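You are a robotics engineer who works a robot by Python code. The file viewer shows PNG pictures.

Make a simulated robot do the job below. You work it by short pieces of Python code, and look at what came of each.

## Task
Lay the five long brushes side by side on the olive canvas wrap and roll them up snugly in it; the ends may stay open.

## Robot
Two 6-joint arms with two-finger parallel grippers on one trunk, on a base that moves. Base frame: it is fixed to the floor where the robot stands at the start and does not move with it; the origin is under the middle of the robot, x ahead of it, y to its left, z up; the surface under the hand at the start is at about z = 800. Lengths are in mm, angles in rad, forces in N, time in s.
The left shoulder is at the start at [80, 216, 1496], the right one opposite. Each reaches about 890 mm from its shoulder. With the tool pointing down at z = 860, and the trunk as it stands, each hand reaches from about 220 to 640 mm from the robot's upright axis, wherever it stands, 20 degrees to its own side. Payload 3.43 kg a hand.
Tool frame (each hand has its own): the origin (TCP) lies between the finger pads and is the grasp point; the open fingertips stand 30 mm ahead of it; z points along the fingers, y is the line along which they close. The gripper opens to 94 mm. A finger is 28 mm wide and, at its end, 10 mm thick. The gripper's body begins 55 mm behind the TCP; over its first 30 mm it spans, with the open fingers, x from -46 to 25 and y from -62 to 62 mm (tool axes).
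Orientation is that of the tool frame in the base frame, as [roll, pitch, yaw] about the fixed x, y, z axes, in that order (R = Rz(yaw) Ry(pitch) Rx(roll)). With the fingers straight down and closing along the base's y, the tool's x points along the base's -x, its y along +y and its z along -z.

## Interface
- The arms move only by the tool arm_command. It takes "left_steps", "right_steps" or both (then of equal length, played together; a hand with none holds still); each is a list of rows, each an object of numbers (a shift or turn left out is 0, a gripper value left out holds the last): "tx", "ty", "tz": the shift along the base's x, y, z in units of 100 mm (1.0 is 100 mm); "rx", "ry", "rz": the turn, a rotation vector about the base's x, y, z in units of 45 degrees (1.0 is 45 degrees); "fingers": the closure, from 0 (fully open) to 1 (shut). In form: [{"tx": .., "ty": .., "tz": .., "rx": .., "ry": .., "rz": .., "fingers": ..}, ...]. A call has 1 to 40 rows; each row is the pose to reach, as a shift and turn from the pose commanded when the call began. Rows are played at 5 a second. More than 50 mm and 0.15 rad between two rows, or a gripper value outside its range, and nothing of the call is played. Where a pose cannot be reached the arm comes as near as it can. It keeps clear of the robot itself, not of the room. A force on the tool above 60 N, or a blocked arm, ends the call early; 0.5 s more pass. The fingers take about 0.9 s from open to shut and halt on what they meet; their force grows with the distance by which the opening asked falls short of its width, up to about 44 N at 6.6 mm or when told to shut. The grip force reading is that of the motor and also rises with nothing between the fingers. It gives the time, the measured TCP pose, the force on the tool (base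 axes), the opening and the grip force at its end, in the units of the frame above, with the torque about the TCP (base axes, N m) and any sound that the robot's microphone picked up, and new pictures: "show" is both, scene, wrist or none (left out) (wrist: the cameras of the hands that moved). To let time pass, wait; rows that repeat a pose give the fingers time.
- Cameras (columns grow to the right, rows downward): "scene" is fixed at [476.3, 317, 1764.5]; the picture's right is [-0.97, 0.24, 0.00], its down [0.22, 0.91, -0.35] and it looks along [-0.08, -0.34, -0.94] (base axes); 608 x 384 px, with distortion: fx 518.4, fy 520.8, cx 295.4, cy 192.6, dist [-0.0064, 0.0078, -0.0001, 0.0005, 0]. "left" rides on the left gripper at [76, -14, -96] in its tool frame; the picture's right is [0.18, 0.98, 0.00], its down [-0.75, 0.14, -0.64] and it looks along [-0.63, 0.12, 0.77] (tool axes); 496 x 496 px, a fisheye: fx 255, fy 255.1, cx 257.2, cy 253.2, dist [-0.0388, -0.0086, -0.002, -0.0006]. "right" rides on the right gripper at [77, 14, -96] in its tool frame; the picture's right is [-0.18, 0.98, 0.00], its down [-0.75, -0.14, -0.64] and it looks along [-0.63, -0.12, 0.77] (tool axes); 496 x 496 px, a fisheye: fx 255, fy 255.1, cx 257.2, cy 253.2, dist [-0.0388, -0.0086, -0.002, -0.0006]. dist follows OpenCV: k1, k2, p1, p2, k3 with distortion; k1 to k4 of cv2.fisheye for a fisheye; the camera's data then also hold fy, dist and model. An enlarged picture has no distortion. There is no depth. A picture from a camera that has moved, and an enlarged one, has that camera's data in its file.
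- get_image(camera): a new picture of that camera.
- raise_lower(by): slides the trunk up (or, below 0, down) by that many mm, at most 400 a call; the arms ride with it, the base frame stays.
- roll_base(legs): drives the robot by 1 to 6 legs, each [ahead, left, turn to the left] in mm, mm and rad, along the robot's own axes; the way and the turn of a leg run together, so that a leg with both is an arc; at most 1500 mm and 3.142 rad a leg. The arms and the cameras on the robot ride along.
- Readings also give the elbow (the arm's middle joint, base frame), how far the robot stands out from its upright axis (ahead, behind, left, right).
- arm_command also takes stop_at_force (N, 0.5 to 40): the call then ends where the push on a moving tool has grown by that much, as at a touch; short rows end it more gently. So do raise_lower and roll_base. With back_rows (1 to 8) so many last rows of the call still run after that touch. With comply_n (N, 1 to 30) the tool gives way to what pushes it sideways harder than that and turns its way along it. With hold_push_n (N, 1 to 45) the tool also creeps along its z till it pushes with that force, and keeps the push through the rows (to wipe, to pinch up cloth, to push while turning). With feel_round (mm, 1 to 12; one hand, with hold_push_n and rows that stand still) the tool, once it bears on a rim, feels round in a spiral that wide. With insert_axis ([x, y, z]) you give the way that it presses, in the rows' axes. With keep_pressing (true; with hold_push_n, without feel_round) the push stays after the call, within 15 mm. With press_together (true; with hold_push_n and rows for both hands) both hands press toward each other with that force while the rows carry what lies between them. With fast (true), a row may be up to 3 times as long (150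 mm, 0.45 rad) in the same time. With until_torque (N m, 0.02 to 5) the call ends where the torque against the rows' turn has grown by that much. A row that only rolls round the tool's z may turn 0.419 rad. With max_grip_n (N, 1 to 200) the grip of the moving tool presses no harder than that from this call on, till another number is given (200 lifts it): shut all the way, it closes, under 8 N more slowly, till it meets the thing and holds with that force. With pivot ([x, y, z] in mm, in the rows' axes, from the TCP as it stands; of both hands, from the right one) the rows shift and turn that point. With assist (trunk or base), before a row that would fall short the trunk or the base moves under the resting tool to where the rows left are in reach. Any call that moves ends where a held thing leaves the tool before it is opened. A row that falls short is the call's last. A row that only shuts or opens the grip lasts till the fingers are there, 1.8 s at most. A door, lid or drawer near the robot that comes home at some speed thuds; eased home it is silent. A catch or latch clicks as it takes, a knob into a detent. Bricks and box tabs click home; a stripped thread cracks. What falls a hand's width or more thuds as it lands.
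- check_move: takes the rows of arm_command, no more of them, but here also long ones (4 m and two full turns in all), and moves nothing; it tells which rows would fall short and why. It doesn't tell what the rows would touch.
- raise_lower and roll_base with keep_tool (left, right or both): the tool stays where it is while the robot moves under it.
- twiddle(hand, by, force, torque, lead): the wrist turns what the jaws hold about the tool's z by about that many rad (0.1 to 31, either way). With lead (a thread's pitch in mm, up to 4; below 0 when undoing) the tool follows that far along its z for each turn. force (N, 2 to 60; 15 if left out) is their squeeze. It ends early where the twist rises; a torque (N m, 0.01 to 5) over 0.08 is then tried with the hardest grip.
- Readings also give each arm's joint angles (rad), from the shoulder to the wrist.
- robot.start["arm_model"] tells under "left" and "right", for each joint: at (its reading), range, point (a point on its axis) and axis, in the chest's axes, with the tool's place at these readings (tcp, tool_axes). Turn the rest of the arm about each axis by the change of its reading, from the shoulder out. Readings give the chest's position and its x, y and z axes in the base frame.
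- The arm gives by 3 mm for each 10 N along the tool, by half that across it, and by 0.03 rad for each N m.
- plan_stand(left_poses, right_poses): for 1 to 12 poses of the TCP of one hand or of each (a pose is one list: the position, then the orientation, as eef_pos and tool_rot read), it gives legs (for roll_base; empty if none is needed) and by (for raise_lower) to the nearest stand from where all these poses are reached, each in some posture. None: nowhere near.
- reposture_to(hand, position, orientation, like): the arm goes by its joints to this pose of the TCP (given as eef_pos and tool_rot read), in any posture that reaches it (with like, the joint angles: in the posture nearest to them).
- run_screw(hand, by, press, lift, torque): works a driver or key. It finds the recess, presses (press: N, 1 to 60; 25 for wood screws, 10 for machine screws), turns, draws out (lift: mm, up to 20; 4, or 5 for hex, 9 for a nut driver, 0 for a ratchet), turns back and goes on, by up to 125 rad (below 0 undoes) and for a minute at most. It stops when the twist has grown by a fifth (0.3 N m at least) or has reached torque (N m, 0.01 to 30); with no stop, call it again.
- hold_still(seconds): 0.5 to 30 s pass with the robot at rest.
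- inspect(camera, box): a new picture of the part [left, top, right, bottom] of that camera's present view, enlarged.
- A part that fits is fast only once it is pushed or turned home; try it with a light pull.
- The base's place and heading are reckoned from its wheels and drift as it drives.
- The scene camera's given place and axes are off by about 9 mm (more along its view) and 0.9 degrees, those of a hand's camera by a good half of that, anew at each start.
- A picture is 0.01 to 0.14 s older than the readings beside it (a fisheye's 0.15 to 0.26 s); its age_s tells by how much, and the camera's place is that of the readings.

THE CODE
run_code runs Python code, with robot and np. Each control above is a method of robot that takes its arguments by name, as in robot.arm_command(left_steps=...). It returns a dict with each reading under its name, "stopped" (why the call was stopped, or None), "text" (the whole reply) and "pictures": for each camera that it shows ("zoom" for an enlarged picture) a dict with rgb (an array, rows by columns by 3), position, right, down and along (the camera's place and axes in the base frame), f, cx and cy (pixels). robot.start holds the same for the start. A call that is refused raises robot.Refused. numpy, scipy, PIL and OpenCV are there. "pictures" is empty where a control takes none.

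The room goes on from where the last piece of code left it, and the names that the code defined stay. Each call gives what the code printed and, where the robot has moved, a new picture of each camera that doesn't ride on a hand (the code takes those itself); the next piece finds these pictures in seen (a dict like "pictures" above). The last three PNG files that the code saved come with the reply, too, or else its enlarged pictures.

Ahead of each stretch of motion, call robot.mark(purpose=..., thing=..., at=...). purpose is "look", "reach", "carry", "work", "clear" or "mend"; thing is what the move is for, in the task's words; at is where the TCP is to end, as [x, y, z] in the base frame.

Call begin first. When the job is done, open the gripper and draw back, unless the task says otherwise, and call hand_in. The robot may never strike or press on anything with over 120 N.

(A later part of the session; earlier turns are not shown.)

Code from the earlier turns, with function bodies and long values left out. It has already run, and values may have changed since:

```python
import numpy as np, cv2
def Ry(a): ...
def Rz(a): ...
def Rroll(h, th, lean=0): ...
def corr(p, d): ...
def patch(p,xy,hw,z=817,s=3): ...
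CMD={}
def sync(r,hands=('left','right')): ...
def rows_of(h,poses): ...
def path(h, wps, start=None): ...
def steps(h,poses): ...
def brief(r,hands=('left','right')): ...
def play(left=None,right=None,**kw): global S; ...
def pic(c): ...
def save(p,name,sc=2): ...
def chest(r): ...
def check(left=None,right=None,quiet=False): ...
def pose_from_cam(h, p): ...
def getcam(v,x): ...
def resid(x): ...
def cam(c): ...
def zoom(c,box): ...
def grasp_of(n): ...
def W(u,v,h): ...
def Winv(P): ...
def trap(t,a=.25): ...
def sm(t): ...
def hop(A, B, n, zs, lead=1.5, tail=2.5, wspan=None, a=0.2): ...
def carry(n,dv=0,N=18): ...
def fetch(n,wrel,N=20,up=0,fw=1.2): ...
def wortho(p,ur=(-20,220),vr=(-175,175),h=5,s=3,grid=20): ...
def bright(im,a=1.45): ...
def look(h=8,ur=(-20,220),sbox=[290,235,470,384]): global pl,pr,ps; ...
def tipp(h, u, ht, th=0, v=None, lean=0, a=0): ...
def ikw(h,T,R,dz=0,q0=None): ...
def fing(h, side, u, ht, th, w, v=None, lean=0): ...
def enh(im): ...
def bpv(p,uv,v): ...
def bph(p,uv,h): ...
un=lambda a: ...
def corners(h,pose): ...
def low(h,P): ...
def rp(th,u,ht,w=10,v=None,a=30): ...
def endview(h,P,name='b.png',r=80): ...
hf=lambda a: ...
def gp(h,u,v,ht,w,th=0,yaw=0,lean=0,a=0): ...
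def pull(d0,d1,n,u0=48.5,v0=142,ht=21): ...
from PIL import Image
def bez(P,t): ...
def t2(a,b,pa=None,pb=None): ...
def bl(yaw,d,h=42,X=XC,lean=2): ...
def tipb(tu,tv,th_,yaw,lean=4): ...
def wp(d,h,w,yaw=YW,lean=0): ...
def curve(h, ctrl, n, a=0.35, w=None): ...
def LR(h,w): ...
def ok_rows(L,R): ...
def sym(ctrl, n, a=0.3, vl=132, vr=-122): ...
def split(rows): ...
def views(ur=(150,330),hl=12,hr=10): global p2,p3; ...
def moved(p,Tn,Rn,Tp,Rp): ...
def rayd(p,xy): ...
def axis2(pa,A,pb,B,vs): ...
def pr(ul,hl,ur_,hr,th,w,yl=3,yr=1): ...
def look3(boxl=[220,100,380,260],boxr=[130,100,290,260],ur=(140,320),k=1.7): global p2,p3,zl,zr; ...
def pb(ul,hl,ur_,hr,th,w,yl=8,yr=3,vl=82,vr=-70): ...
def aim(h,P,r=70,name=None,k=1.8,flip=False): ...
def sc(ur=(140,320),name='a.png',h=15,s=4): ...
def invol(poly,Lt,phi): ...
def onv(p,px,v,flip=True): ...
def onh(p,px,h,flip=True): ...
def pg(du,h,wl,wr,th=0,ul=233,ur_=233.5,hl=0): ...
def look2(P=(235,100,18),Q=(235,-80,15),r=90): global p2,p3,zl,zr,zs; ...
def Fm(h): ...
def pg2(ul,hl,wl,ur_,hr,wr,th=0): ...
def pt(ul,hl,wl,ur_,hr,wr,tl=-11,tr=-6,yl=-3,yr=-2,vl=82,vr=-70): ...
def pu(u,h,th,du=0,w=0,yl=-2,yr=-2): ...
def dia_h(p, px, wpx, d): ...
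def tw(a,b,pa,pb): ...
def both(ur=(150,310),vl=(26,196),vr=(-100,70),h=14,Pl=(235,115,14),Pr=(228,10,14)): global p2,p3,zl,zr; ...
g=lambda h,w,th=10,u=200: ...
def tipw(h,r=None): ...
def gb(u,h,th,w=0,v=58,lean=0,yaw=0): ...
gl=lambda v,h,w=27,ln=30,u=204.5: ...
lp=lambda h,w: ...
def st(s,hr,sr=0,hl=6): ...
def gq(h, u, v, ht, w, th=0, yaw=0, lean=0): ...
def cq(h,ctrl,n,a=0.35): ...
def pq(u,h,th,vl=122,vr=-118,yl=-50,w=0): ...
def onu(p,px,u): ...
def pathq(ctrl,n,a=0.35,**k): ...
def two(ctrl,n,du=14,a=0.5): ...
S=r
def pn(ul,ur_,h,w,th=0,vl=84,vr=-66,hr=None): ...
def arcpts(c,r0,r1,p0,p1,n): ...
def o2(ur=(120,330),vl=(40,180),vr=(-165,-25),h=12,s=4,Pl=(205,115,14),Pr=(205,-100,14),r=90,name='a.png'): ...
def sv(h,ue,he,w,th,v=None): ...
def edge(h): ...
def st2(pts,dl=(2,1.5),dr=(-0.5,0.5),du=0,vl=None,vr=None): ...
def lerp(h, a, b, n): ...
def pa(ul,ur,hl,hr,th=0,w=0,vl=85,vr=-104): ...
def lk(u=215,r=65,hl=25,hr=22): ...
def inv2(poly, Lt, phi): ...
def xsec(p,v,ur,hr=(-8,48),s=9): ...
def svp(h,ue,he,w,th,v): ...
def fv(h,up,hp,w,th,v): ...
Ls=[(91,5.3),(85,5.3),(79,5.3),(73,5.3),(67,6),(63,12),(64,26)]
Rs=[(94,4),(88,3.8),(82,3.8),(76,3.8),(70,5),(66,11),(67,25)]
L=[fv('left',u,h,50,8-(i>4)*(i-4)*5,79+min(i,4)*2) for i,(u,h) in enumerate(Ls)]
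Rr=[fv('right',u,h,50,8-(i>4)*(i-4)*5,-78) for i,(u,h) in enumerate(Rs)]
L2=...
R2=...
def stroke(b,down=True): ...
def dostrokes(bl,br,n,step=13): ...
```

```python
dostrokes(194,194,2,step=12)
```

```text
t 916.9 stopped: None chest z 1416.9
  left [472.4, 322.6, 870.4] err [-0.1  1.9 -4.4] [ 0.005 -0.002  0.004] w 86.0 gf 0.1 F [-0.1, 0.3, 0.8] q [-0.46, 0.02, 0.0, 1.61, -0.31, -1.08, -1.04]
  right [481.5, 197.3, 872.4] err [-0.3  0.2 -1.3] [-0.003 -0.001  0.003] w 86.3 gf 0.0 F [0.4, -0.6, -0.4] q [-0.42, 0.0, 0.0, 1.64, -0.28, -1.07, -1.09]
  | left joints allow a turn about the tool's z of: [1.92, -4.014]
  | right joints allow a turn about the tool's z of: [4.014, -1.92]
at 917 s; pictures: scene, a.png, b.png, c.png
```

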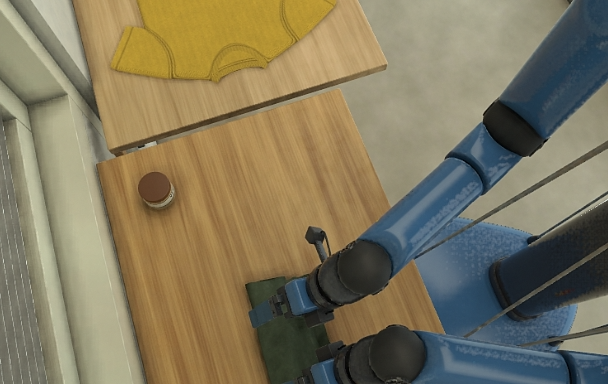

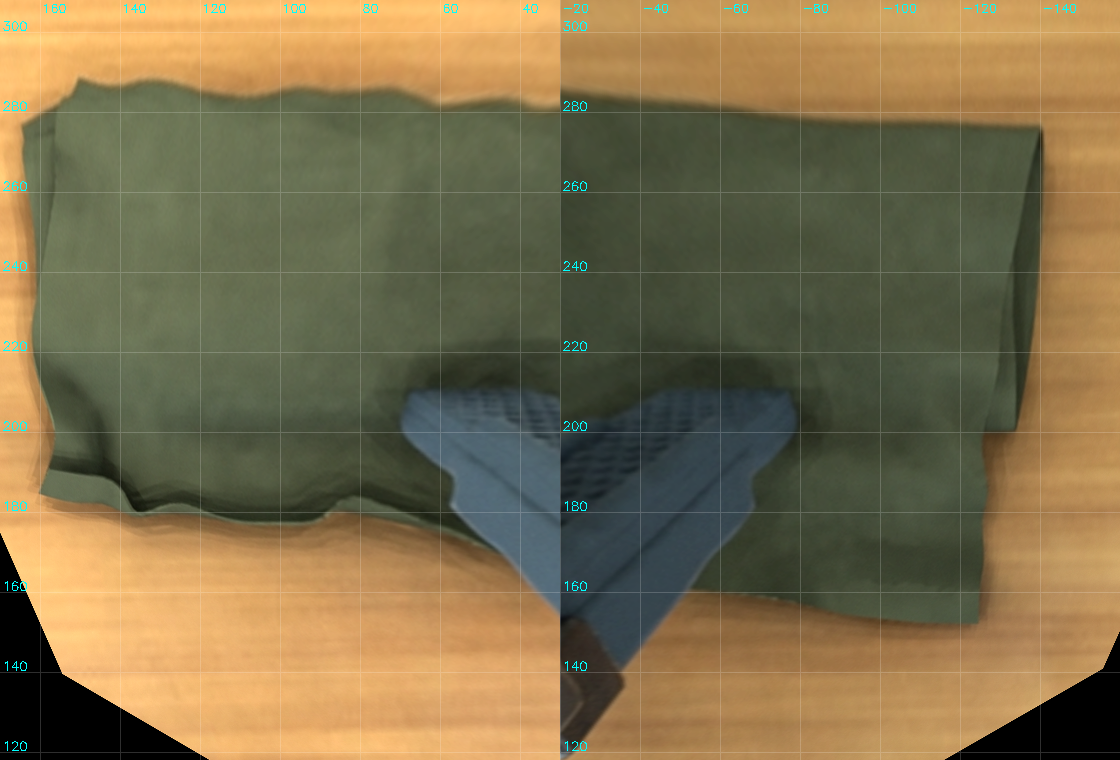

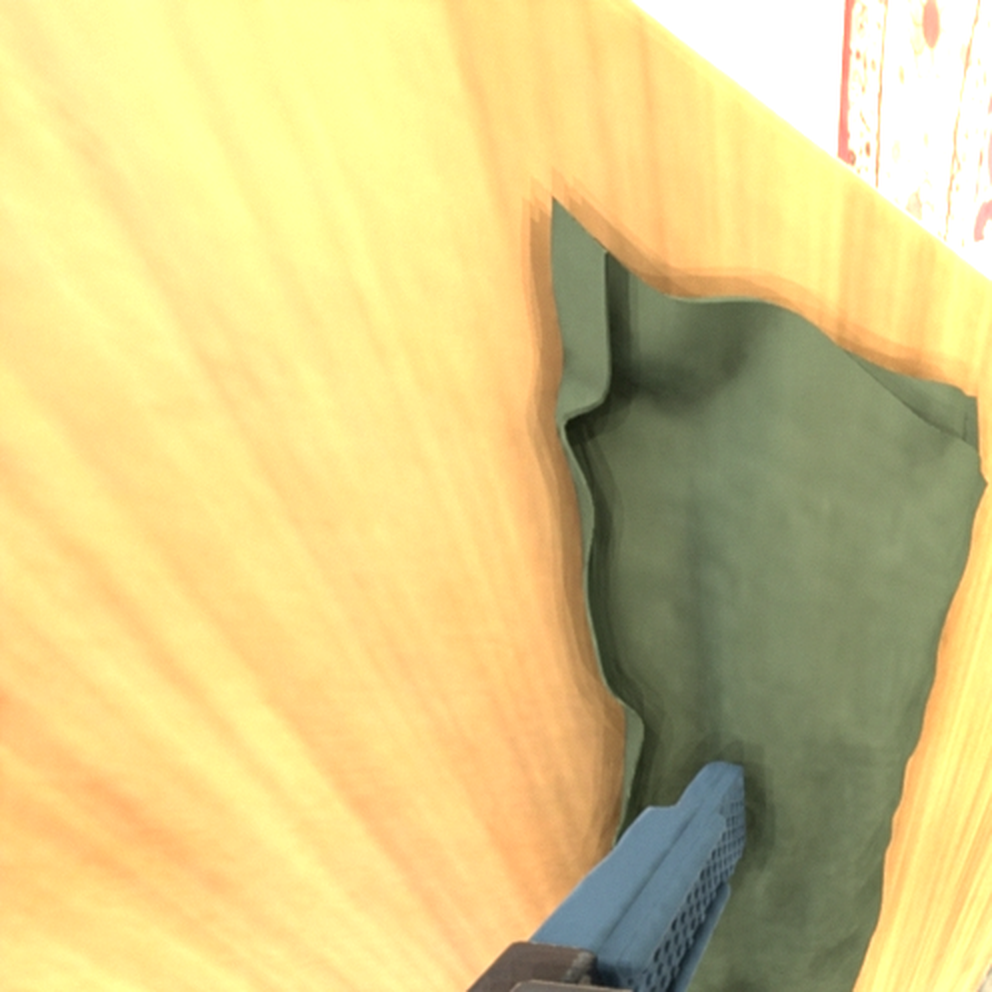

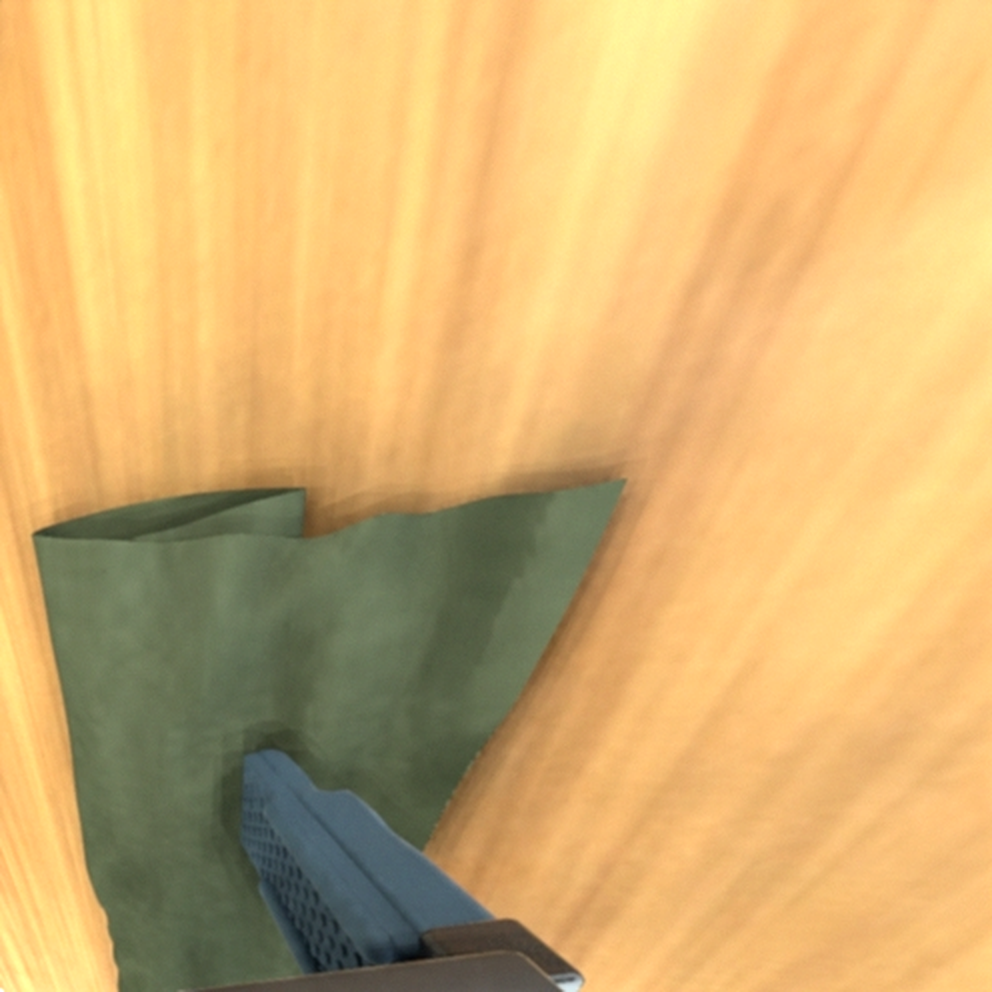

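```python
def endlook(u,ul=None,name=('a.png','b.png'),ur=None):
    tl=tipw('left'); tr=tipw('right'); ul=u if ul is None else ul
    th0=-35
    L=lerp('left',(tl[0],tl[1],tl[2]+3,86,th0,0),(ul,85,76,86,-29,7),2)+lerp('left',(ul,85,76,86,-29,7),(ul,150,72,86,-13,28),4)+lerp('left',(ul,150,72,86,-13,28),(ul,190,34,86,0,48),4)
    R_=lerp('right',(tr[0],tr[1],tr[2]+3,86,th0,0),(u,-88,74,86,-29,7),2)+lerp('right',(u,-88,74,86,-29,7),(u,-140,68,86,-13,28),4)+lerp('right',(u,-140,68,86,-13,28),(u,-172,32,86,0,48),4)
    robot.mark(purpose='look', thing='olive canvas wrap', at=[float(x) for x in L[-1][0]])
    if check(left=L,right=R_,quiet=True):
        play(left=L,right=R_); secs(u,ul)
def secs(u,ul=None):
    ul=u if ul is None else ul
    pL=aim('left',(ul,145,14),r=90); pR=aim('right',(u,-125,12),r=90)
    A=xsec(pL,153,(ul-85,ul+75)); B=xsec(pR,-133,(u-85,u+75))
    Image.fromarray(np.vstack([A,B])).save('a.png')
    z=zoom('scene',[200,230,420,384])
    Image.fromarray(bright(wortho(z,ur=(u-110,u+90),vr=(-160,100),h=12,s=4))).save('b.png')
    return pL,pR
endlook(232,238)
```

```text
t 919.4 stopped: None chest z 1415.5
  left [474.3, 476.4, 851.5] err [ 0.9  0.9 -3.6] [ 0.001  0.    -0.004] w 86.0 gf 0.1 F [0.0, 0.3, 0.6] q [0.3, 0.42, 0.0, 0.91, 0.79, -1.63, -1.95]
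  right [498.7, 68.9, 852.0] err [ 0.8 -0.7 -1.1] [0.001 0.004 0.004] w 86.3 gf 0.0 F [0.5, -0.4, 0.4] q [0.29, 0.39, 0.0, 0.96, 0.79, -1.64, -1.93]
  | left joints allow a turn about the tool's z of: [1.047, -4.887]
  | right joints allow a turn about the tool's z of: [4.887, -1.047]
at 919 s; pictures: scene, a.png, b.png
```

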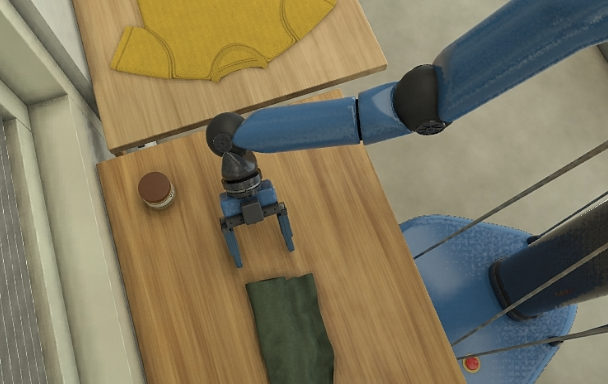

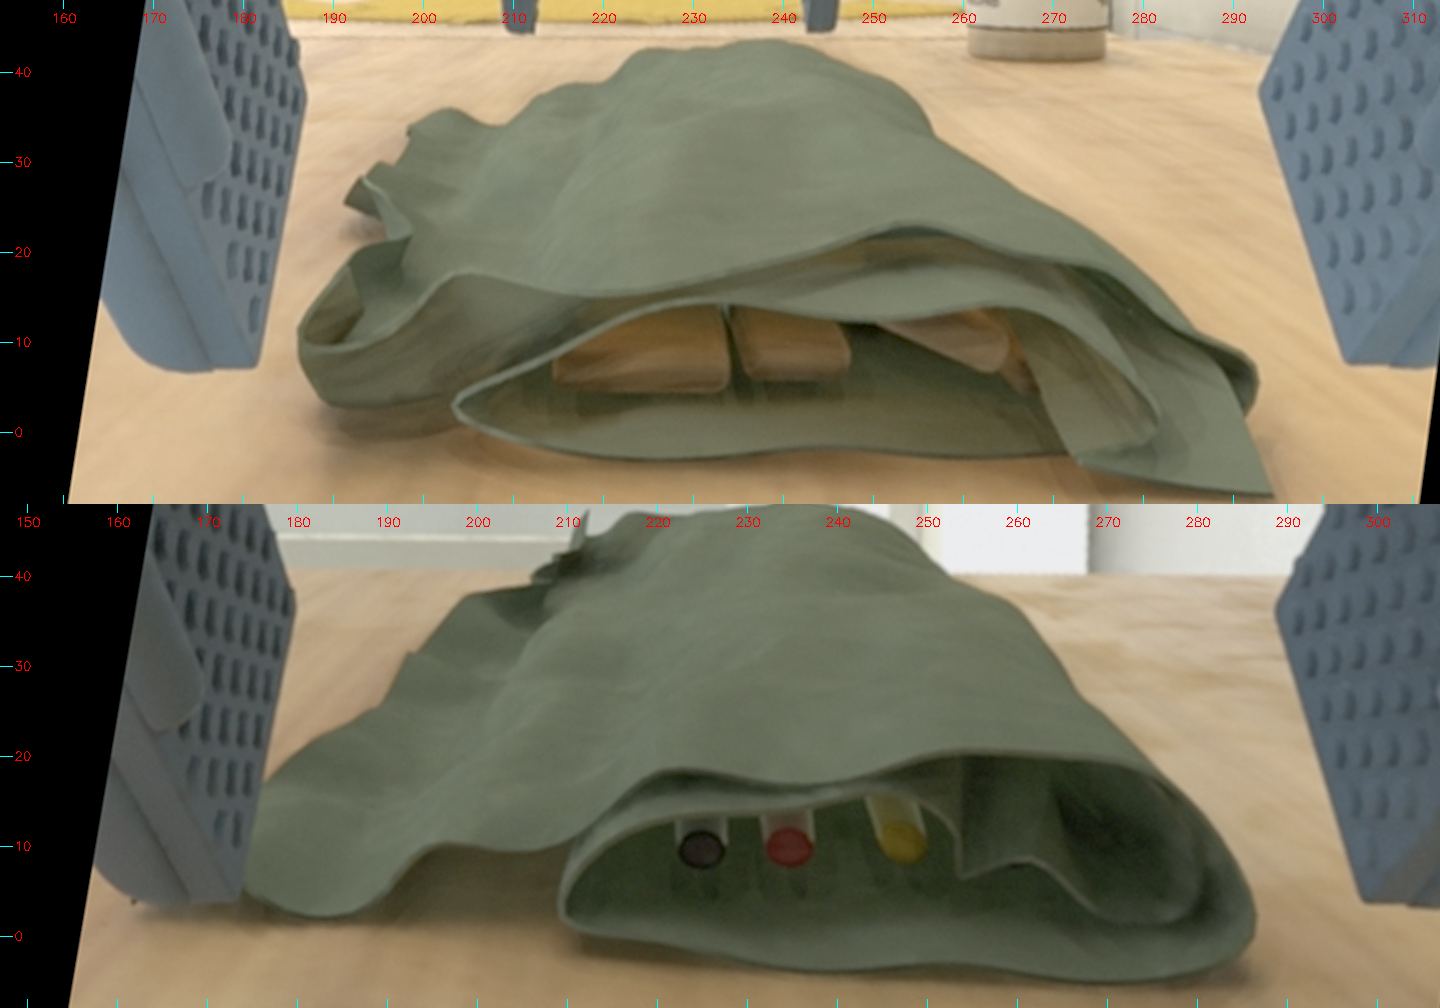

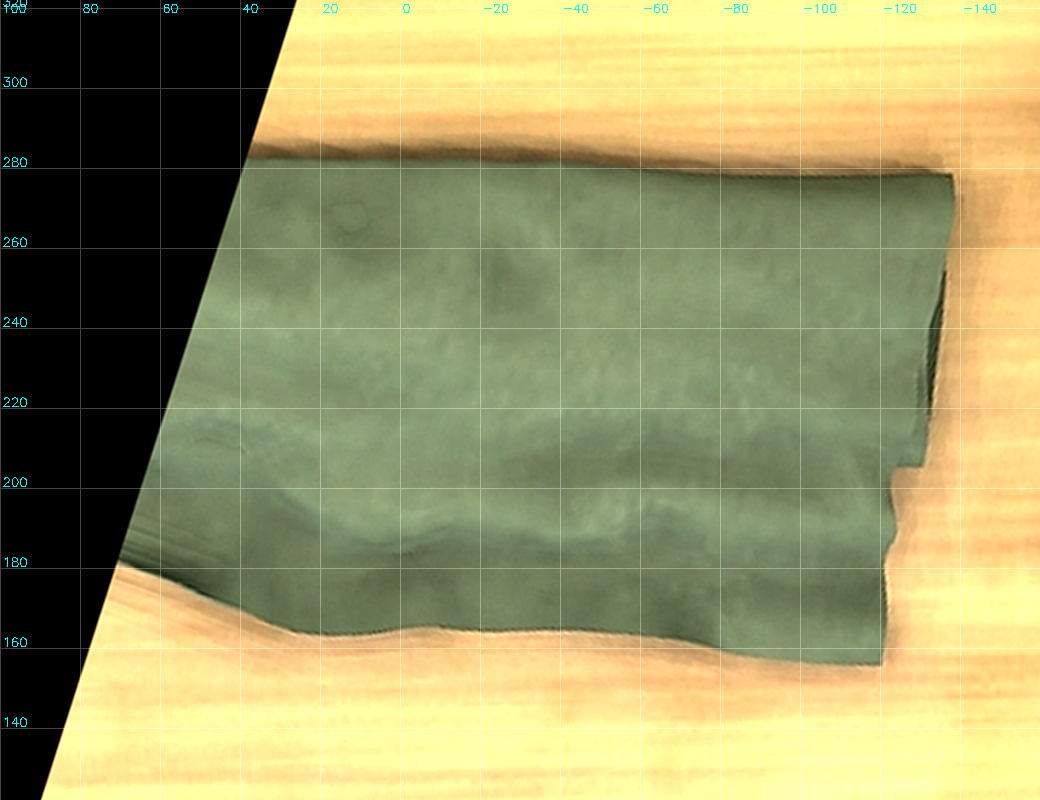

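```python
L=lerp('left',(238,190,34,86,0,48),(215,150,62,50,0,24),4)+lerp('left',(215,150,62,50,0,24),(193,102,40,0,0,0),4)+[gp('left',192,100,26,0)]
Rr=lerp('right',(232,-172,32,86,0,48),(205,-135,60,50,0,24),4)+lerp('right',(205,-135,60,50,0,24),(182,-86,38,0,0,0),4)+[gp('right',180,-84,24,0)]
robot.mark(purpose='mend', thing='olive canvas wrap', at=[float(x) for x in gp('left',122,100,2,0)[0]])
if check(left=L,right=Rr,quiet=True):
    play(left=L,right=Rr)
    print(tipw('left'),tipw('right'))
    pl,pr_=o2(ur=(140,310),vl=(40,180),vr=(-165,-25),h=8,r=150,Pl=(215,115,8),Pr=(210,-100,8),name='a.png')
```

```text
t 921.5 stopped: None chest z 1416.2
  left [436.6, 361.2, 853.2] err [ 0.6  1.1 -3.8] [0.007 0.005 0.001] w 0.0 gf 32.5 F [0.0, 0.3, -0.5] q [-0.28, 0.21, 0.0, 1.44, -0.01, -1.66, -1.28]
  right [438.2, 174.4, 854.5] err [ 0.4 -1.3 -0.5] [-0.002  0.007  0.003] w 0.0 gf 34.8 F [-0.4, -0.2, -0.3] q [-0.3, 0.18, 0.0, 1.48, 0.0, -1.67, -1.27]
  | left joints allow a turn about the tool's z of: [1.571, -4.189]
  | right joints allow a turn about the tool's z of: [4.189, -1.745]
[192.6 101.2  22.2] [180.1 -85.4  23.5]
at 922 s; pictures: scene, a.png
```

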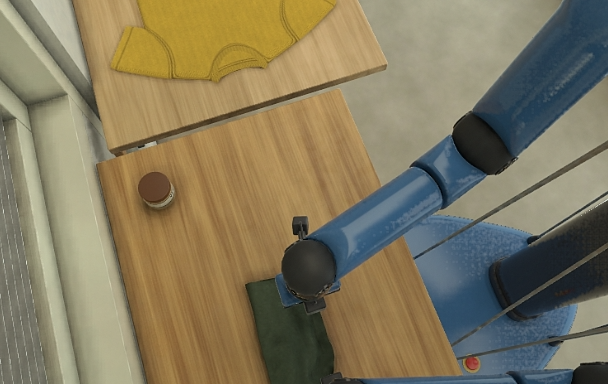

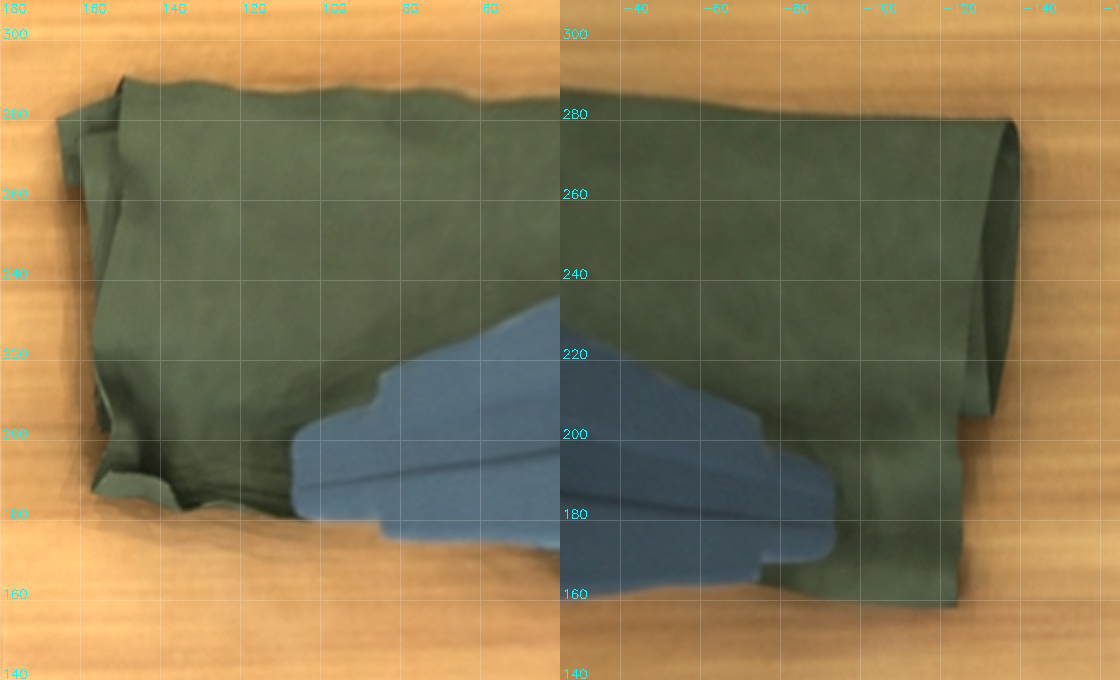

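```python
L=[gp('left',191,100,16,0),gp('left',190,100,8,0),gp('left',189,100,5.5,0)]
Rr=[gp('right',180,-84,14,0),gp('right',179,-84,6,0),gp('right',178,-84,3,0)]
if check(left=L,right=Rr,quiet=True):
    play(left=L,right=Rr)
    print(tipw('left'),tipw('right'))
    L=[gp('left',189,100,5.5,0)]*2+[gp('left',189-7*i,100-0.6*i,5.5,0) for i in range(1,8)]
    Rr=[gp('right',178,-84,3,0)]*2+[gp('right',178-4.6*i,-84-0.9*i,3,0) for i in range(1,8)]
    play(left=L,right=Rr,hold_push_n=3)
    print(tipw('left'),tipw('right'))
    pl,pr_=o2(ur=(110,300),vl=(40,180),vr=(-165,-25),h=10,r=150,Pl=(200,115,8),Pr=(200,-100,8),name='a.png')
    p=aim('left',(215,135,10),r=80,name='b.png')
    p2=aim('right',(215,-120,10),r=80,name='c.png')
```

```text
t 922.4 stopped: None chest z 1413.8
  left [433.2, 362.7, 831.7] err [ 0.2  2.8 -4.8] [0.006 0.005 0.001] w 0.0 gf 32.5 F [-0.2, -0.1, -0.7] q [-0.28, 0.2, 0.0, 1.39, -0.0, -1.6, -1.29]
  right [436.4, 175.4, 834.0] err [ 0.6 -0.2  0. ] [-0.001  0.008  0.003] w 0.0 gf 34.0 F [0.0, 0.7, 1.0] q [-0.3, 0.18, 0.0, 1.42, 0.0, -1.6, -1.27]
  | left joints allow a turn about the tool's z of: [1.571, -4.189]
  | right joints allow a turn about the tool's z of: [4.189, -1.745]
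[189.3 103.    0.7] [178.4 -84.2   3. ]
t 924.8 stopped: None chest z 1413.9
  left [386.1, 354.3, 831.4] err [ 1.7  2.3 -5.1] [ 0.004 -0.     0.   ] w 0.0 gf 32.6 F [1.6, 0.2, 3.3] q [-0.33, 0.08, 0.0, 1.55, -0.0, -1.62, -1.24]
  right [405.8, 168.5, 831.1] err [ 1.6  1.6 -2.9] [0.001 0.004 0.004] w 0.0 gf 34.4 F [0.5, 0.0, 2.2] q [-0.32, 0.09, 0.0, 1.53, 0.0, -1.62, -1.26]
  | left joints allow a turn about the tool's z of: [1.745, -4.189]
  | right joints allow a turn about the tool's z of: [4.189, -1.745]
[141.9  98.1   0.4] [147.4 -88.8   0.1]
at 925 s; pictures: scene, a.png, b.png, c.png
```

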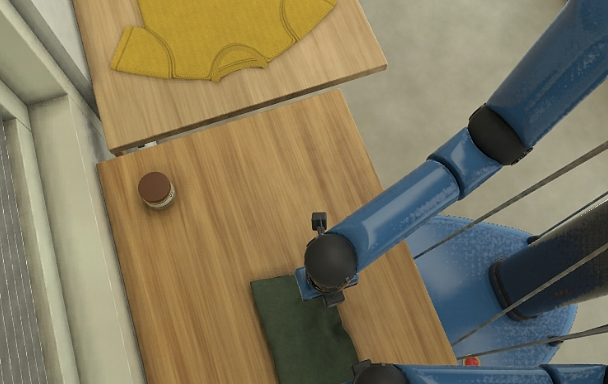

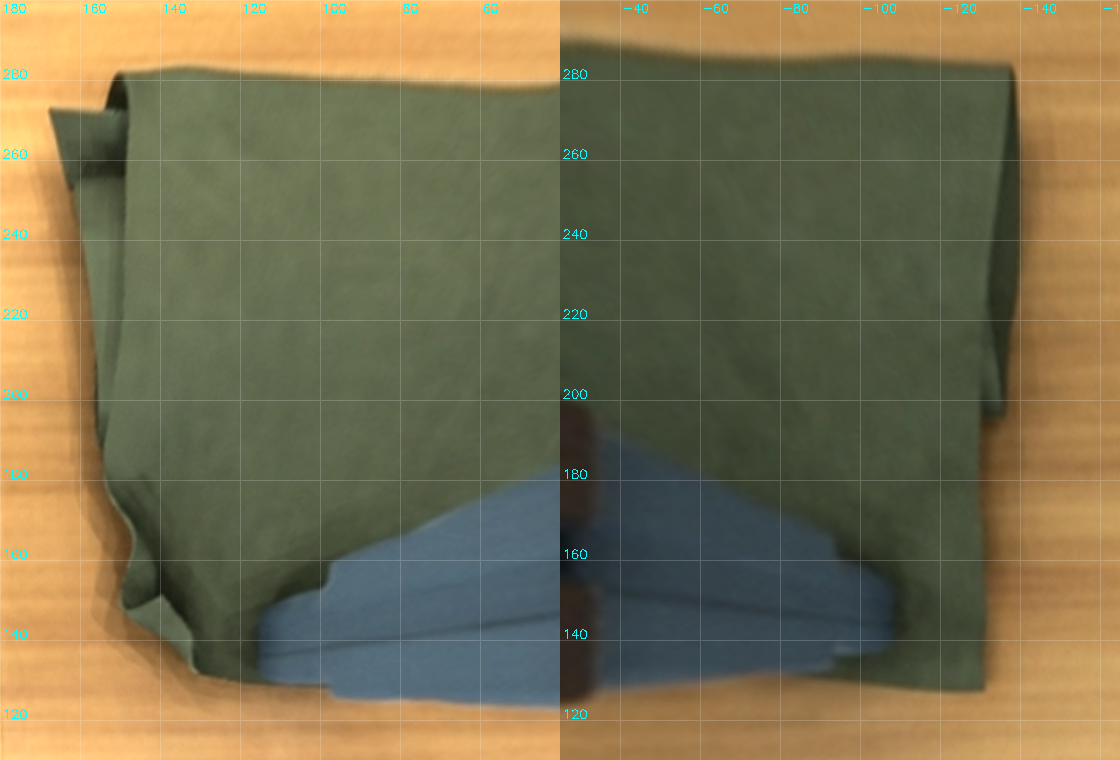

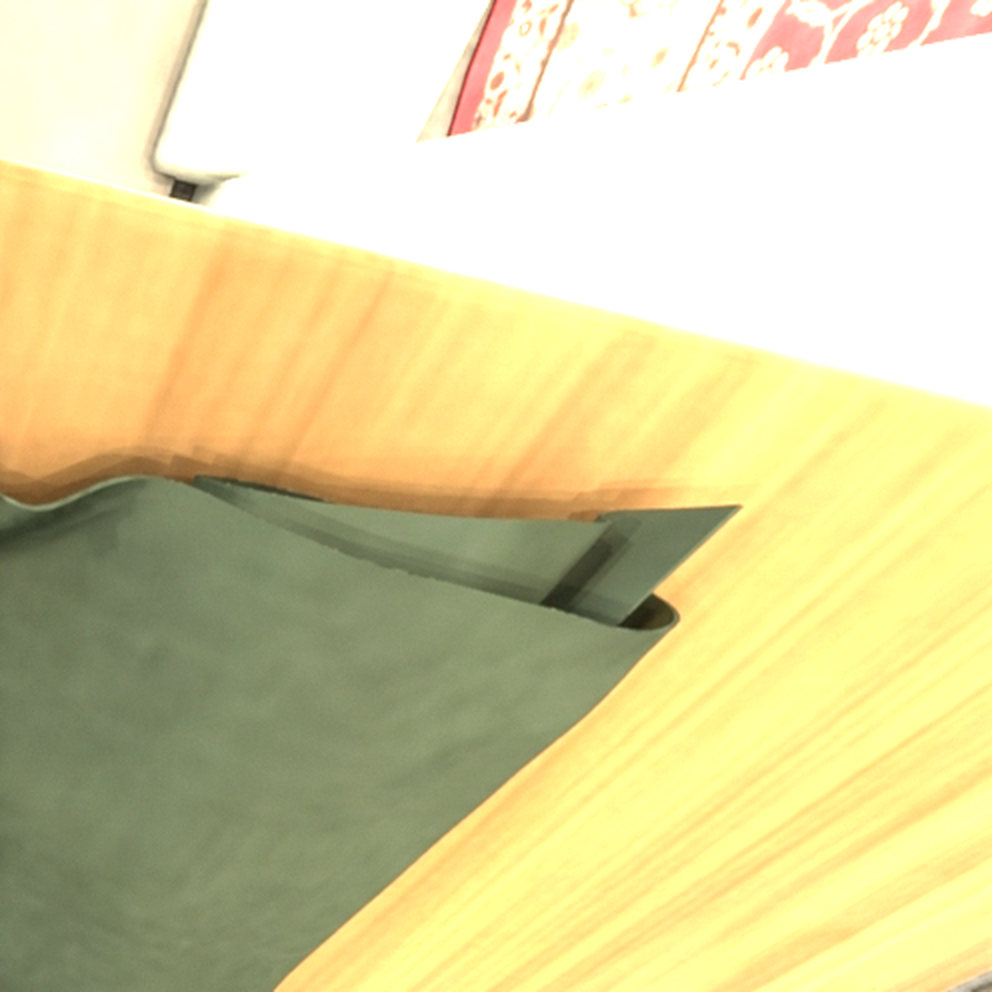

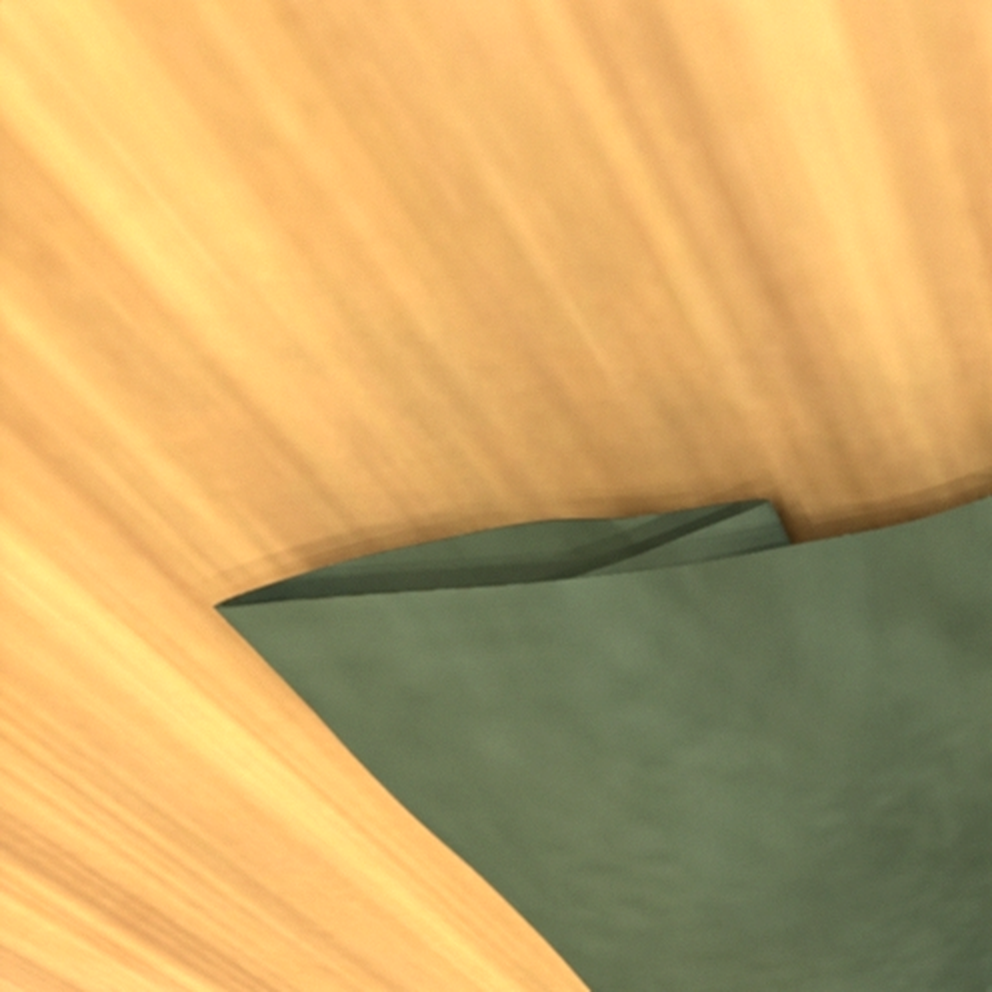

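```python
sync(S)
L=[gp('left',143,98,9,0),gp('left',146,99,10,16),gp('left',148,100,8,22),gp('left',148,100,5.0,22)]
Rr=[gp('right',147,-89,7,0),gp('right',146,-88,8,16),gp('right',146,-87,6,22),gp('right',146,-87,2.0,22)]
if check(left=L,right=Rr,quiet=True):
    play(left=L,right=Rr)
    print(tipw('left'),tipw('right'))
    l=CMD['left']; r=CMD['right']
    play(left=[[l[0].copy(),l[1],w] for w in (22,22,22,0)],right=[[r[0].copy(),r[1],w] for w in (22,22,22,0)],hold_push_n=5)
    print(tipw('left'),tipw('right'))
    p=aim('left',(165,120,10),r=80,name='b.png')
    p2=aim('right',(165,-105,10),r=80,name='c.png')
```

```text
t 926.1 stopped: None chest z 1413.8
  left [391.4, 357.0, 834.0] err [-0.7  0.2 -2. ] [-0.001  0.001  0.001] w 22.0 gf 0.1 F [0.0, 0.4, 0.1] q [-0.32, 0.09, 0.0, 1.54, 0.0, -1.63, -1.25]
  right [402.2, 167.4, 832.6] err [-1.9 -2.8 -0.4] [-0.     0.    -0.005] w 21.8 gf 0.0 F [-0.1, 1.1, 1.0] q [-0.32, 0.08, 0.0, 1.54, 0.0, -1.62, -1.25]
  | left joints allow a turn about the tool's z of: [1.745, -4.189]
  | right joints allow a turn about the tool's z of: [4.189, -1.745]
[147.3 100.2   3. ] [143.9 -89.6   1.6]
t 928.2 stopped: None chest z 1416.6
  left [390.3, 357.6, 831.9] err [-1.8  0.8 -4.1] [ 0.    -0.004  0.002] w 1.4 gf 43.6 F [-1.0, 0.5, 3.2] q [-0.32, 0.09, 0.0, 1.53, 0.0, -1.62, -1.25]
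  right [402.1, 169.2, 830.4] err [-2.  -1.  -2.6] [-0.    -0.008 -0.003] w 1.6 gf 44.2 F [-0.4, -0.3, 4.8] q [-0.32, 0.08, 0.0, 1.54, -0.0, -1.61, -1.24]
  | left joints allow a turn about the tool's z of: [1.745, -4.189]
  | right joints allow a turn about the tool's z of: [4.189, -1.745]
[146.4 100.9   0.9] [144.1 -87.9  -0.6]
at 928 s; pictures: scene, b.png, c.png
```

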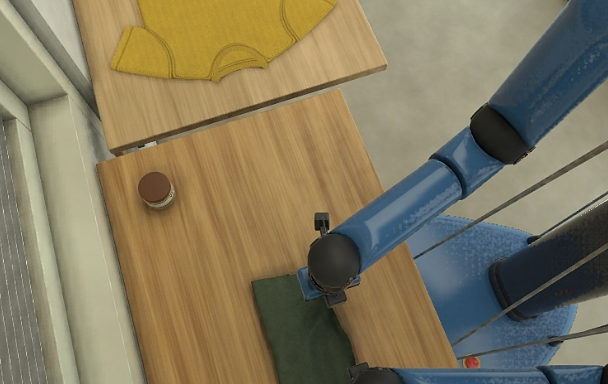

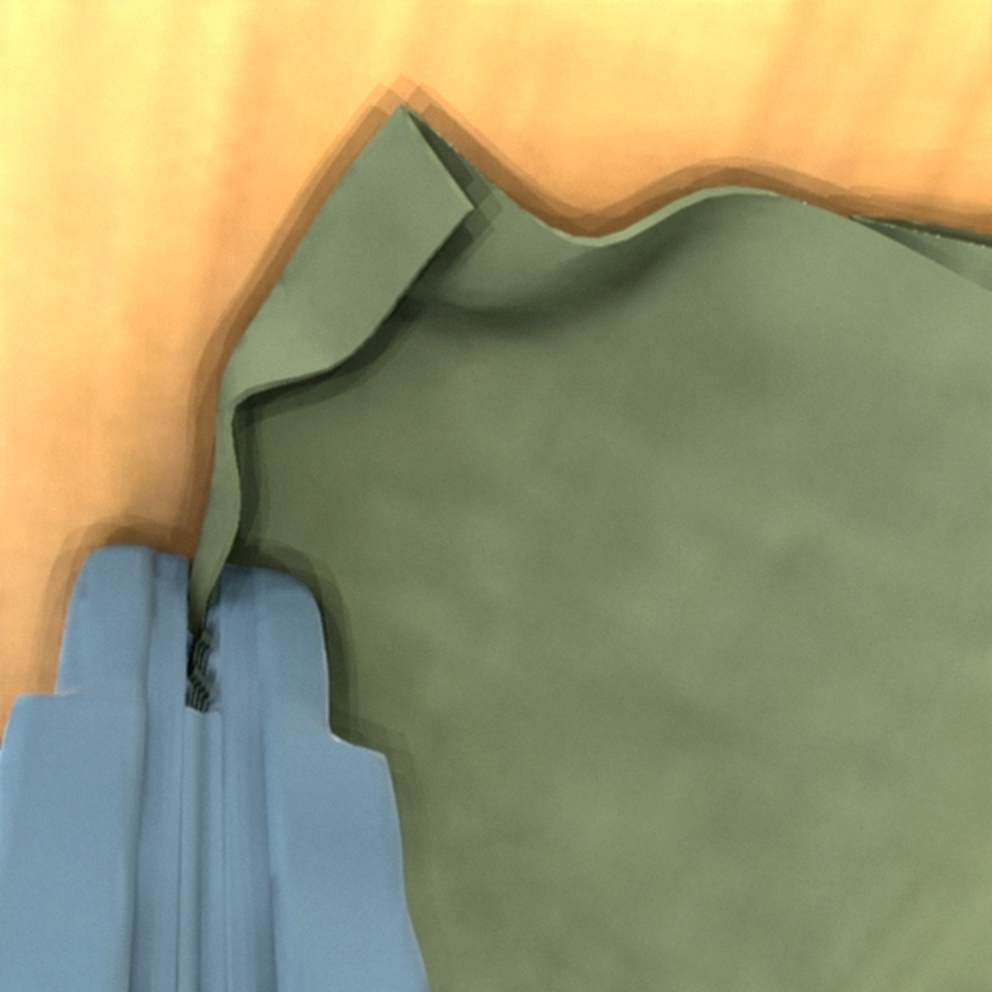

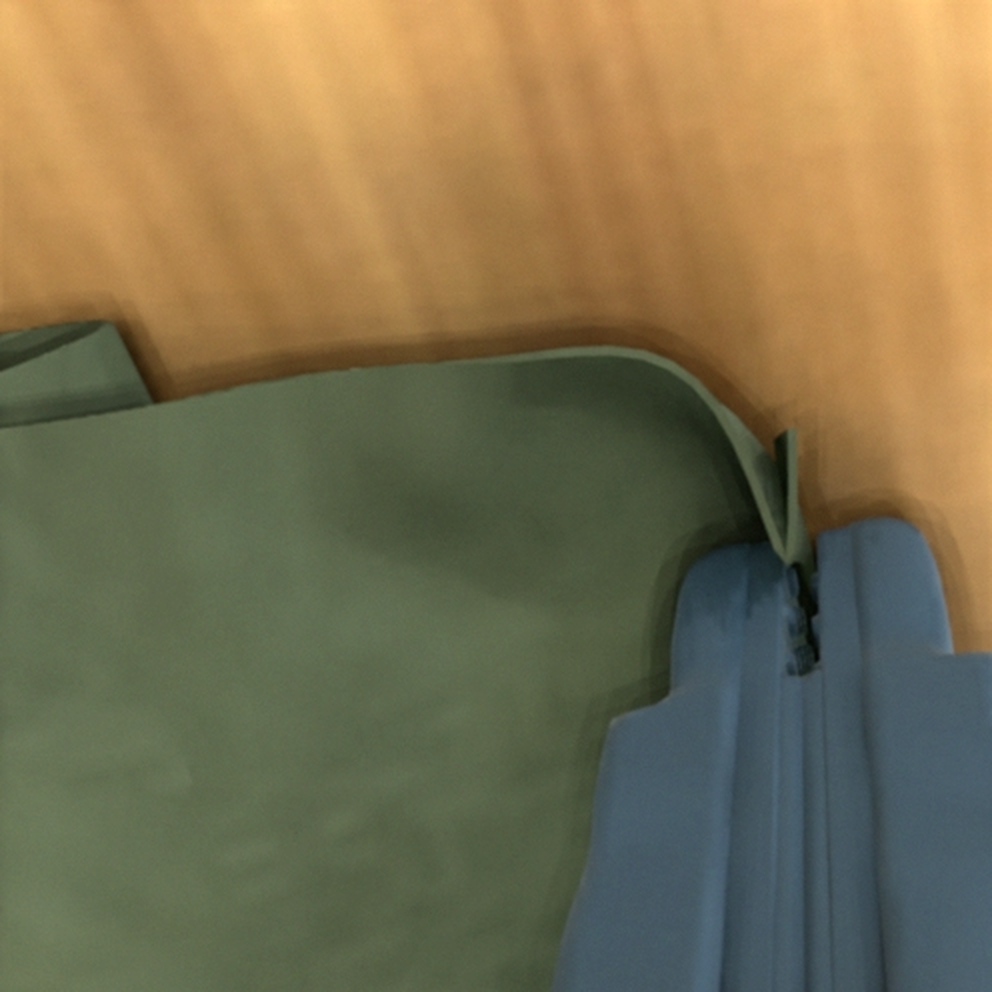

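```python
sync(S)
for h in ('left','right'): CMD[h][2]=0
poly=[(266,2),(268,18),(240,25),(192,15)]
seq=[pa(148,146,12,10,vl=100,vr=-87)]
phis=[180,168,156,144,132,120,108,96,84,72,60,49,40]
for i,ph in enumerate(phis):
    Lk=137 if ph>80 else 137-(80-ph)*0.6
    a=inv2(poly,Lk,ph); th=-min(22,4*(i+1))
    seq.append(pa(a[0],a[0],a[1]+2.5,a[1]+1,th=th,vl=100,vr=-87)); print(ph,np.round(a),end=' ')
L=[s[0] for s in seq]; Rr=[s[1] for s in seq]
robot.mark(purpose='mend', thing='olive canvas wrap', at=[float(x) for x in L[-1][0]])
if check(left=L,right=Rr):
    play(left=L,right=Rr)
    print(tipw('left'),tipw('right'))
    pl,pr_=o2(ur=(165,335),vl=(40,180),vr=(-165,-25),h=10,r=150,Pl=(250,120,8),Pr=(250,-105,8),name='a.png')
    p=aim('left',(255,125,10),r=80,name='b.png')
    p2=aim('right',(255,-110,10),r=80,name='c.png')
```

```text
180 [148.  25.] 168 [150.  44.] 156 [158.  67.] 144 [170.  89.] 132 [187. 108.] 120 [208. 123.] 108 [231. 133.] 96 [255. 138.] 84 [281. 138.] 72 [307. 128.] 60 [328. 110.] 49 [344.  91.] 40 [353.  75.] check 14 [(28.2, 0.07), (28.2, 0.07)] every row is in reach
t 931.6 stopped: None chest z 1415.9
  left [586.1, 372.5, 903.5] err [ 1.2  1.2 -2.5] [-0.     0.006 -0.001] w 1.4 gf 44.6 F [0.6, -0.3, -1.4] q [-0.24, 0.42, 0.0, 1.25, -0.09, -1.3, -1.32]
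  right [600.5, 184.2, 902.6] err [ 1.6 -0.6 -1.9] [-0.004  0.007 -0.007] w 1.6 gf 44.1 F [0.1, -0.5, 0.1] q [-0.25, 0.43, 0.0, 1.24, -0.1, -1.3, -1.31]
  | left joints allow a turn about the tool's z of: [1.571, -4.189]
  | right joints allow a turn about the tool's z of: [4.189, -1.571]
[353.7 101.1  74.6] [353.9 -87.9  73.7]
at 933 s; pictures: scene, a.png, b.png, c.png
```

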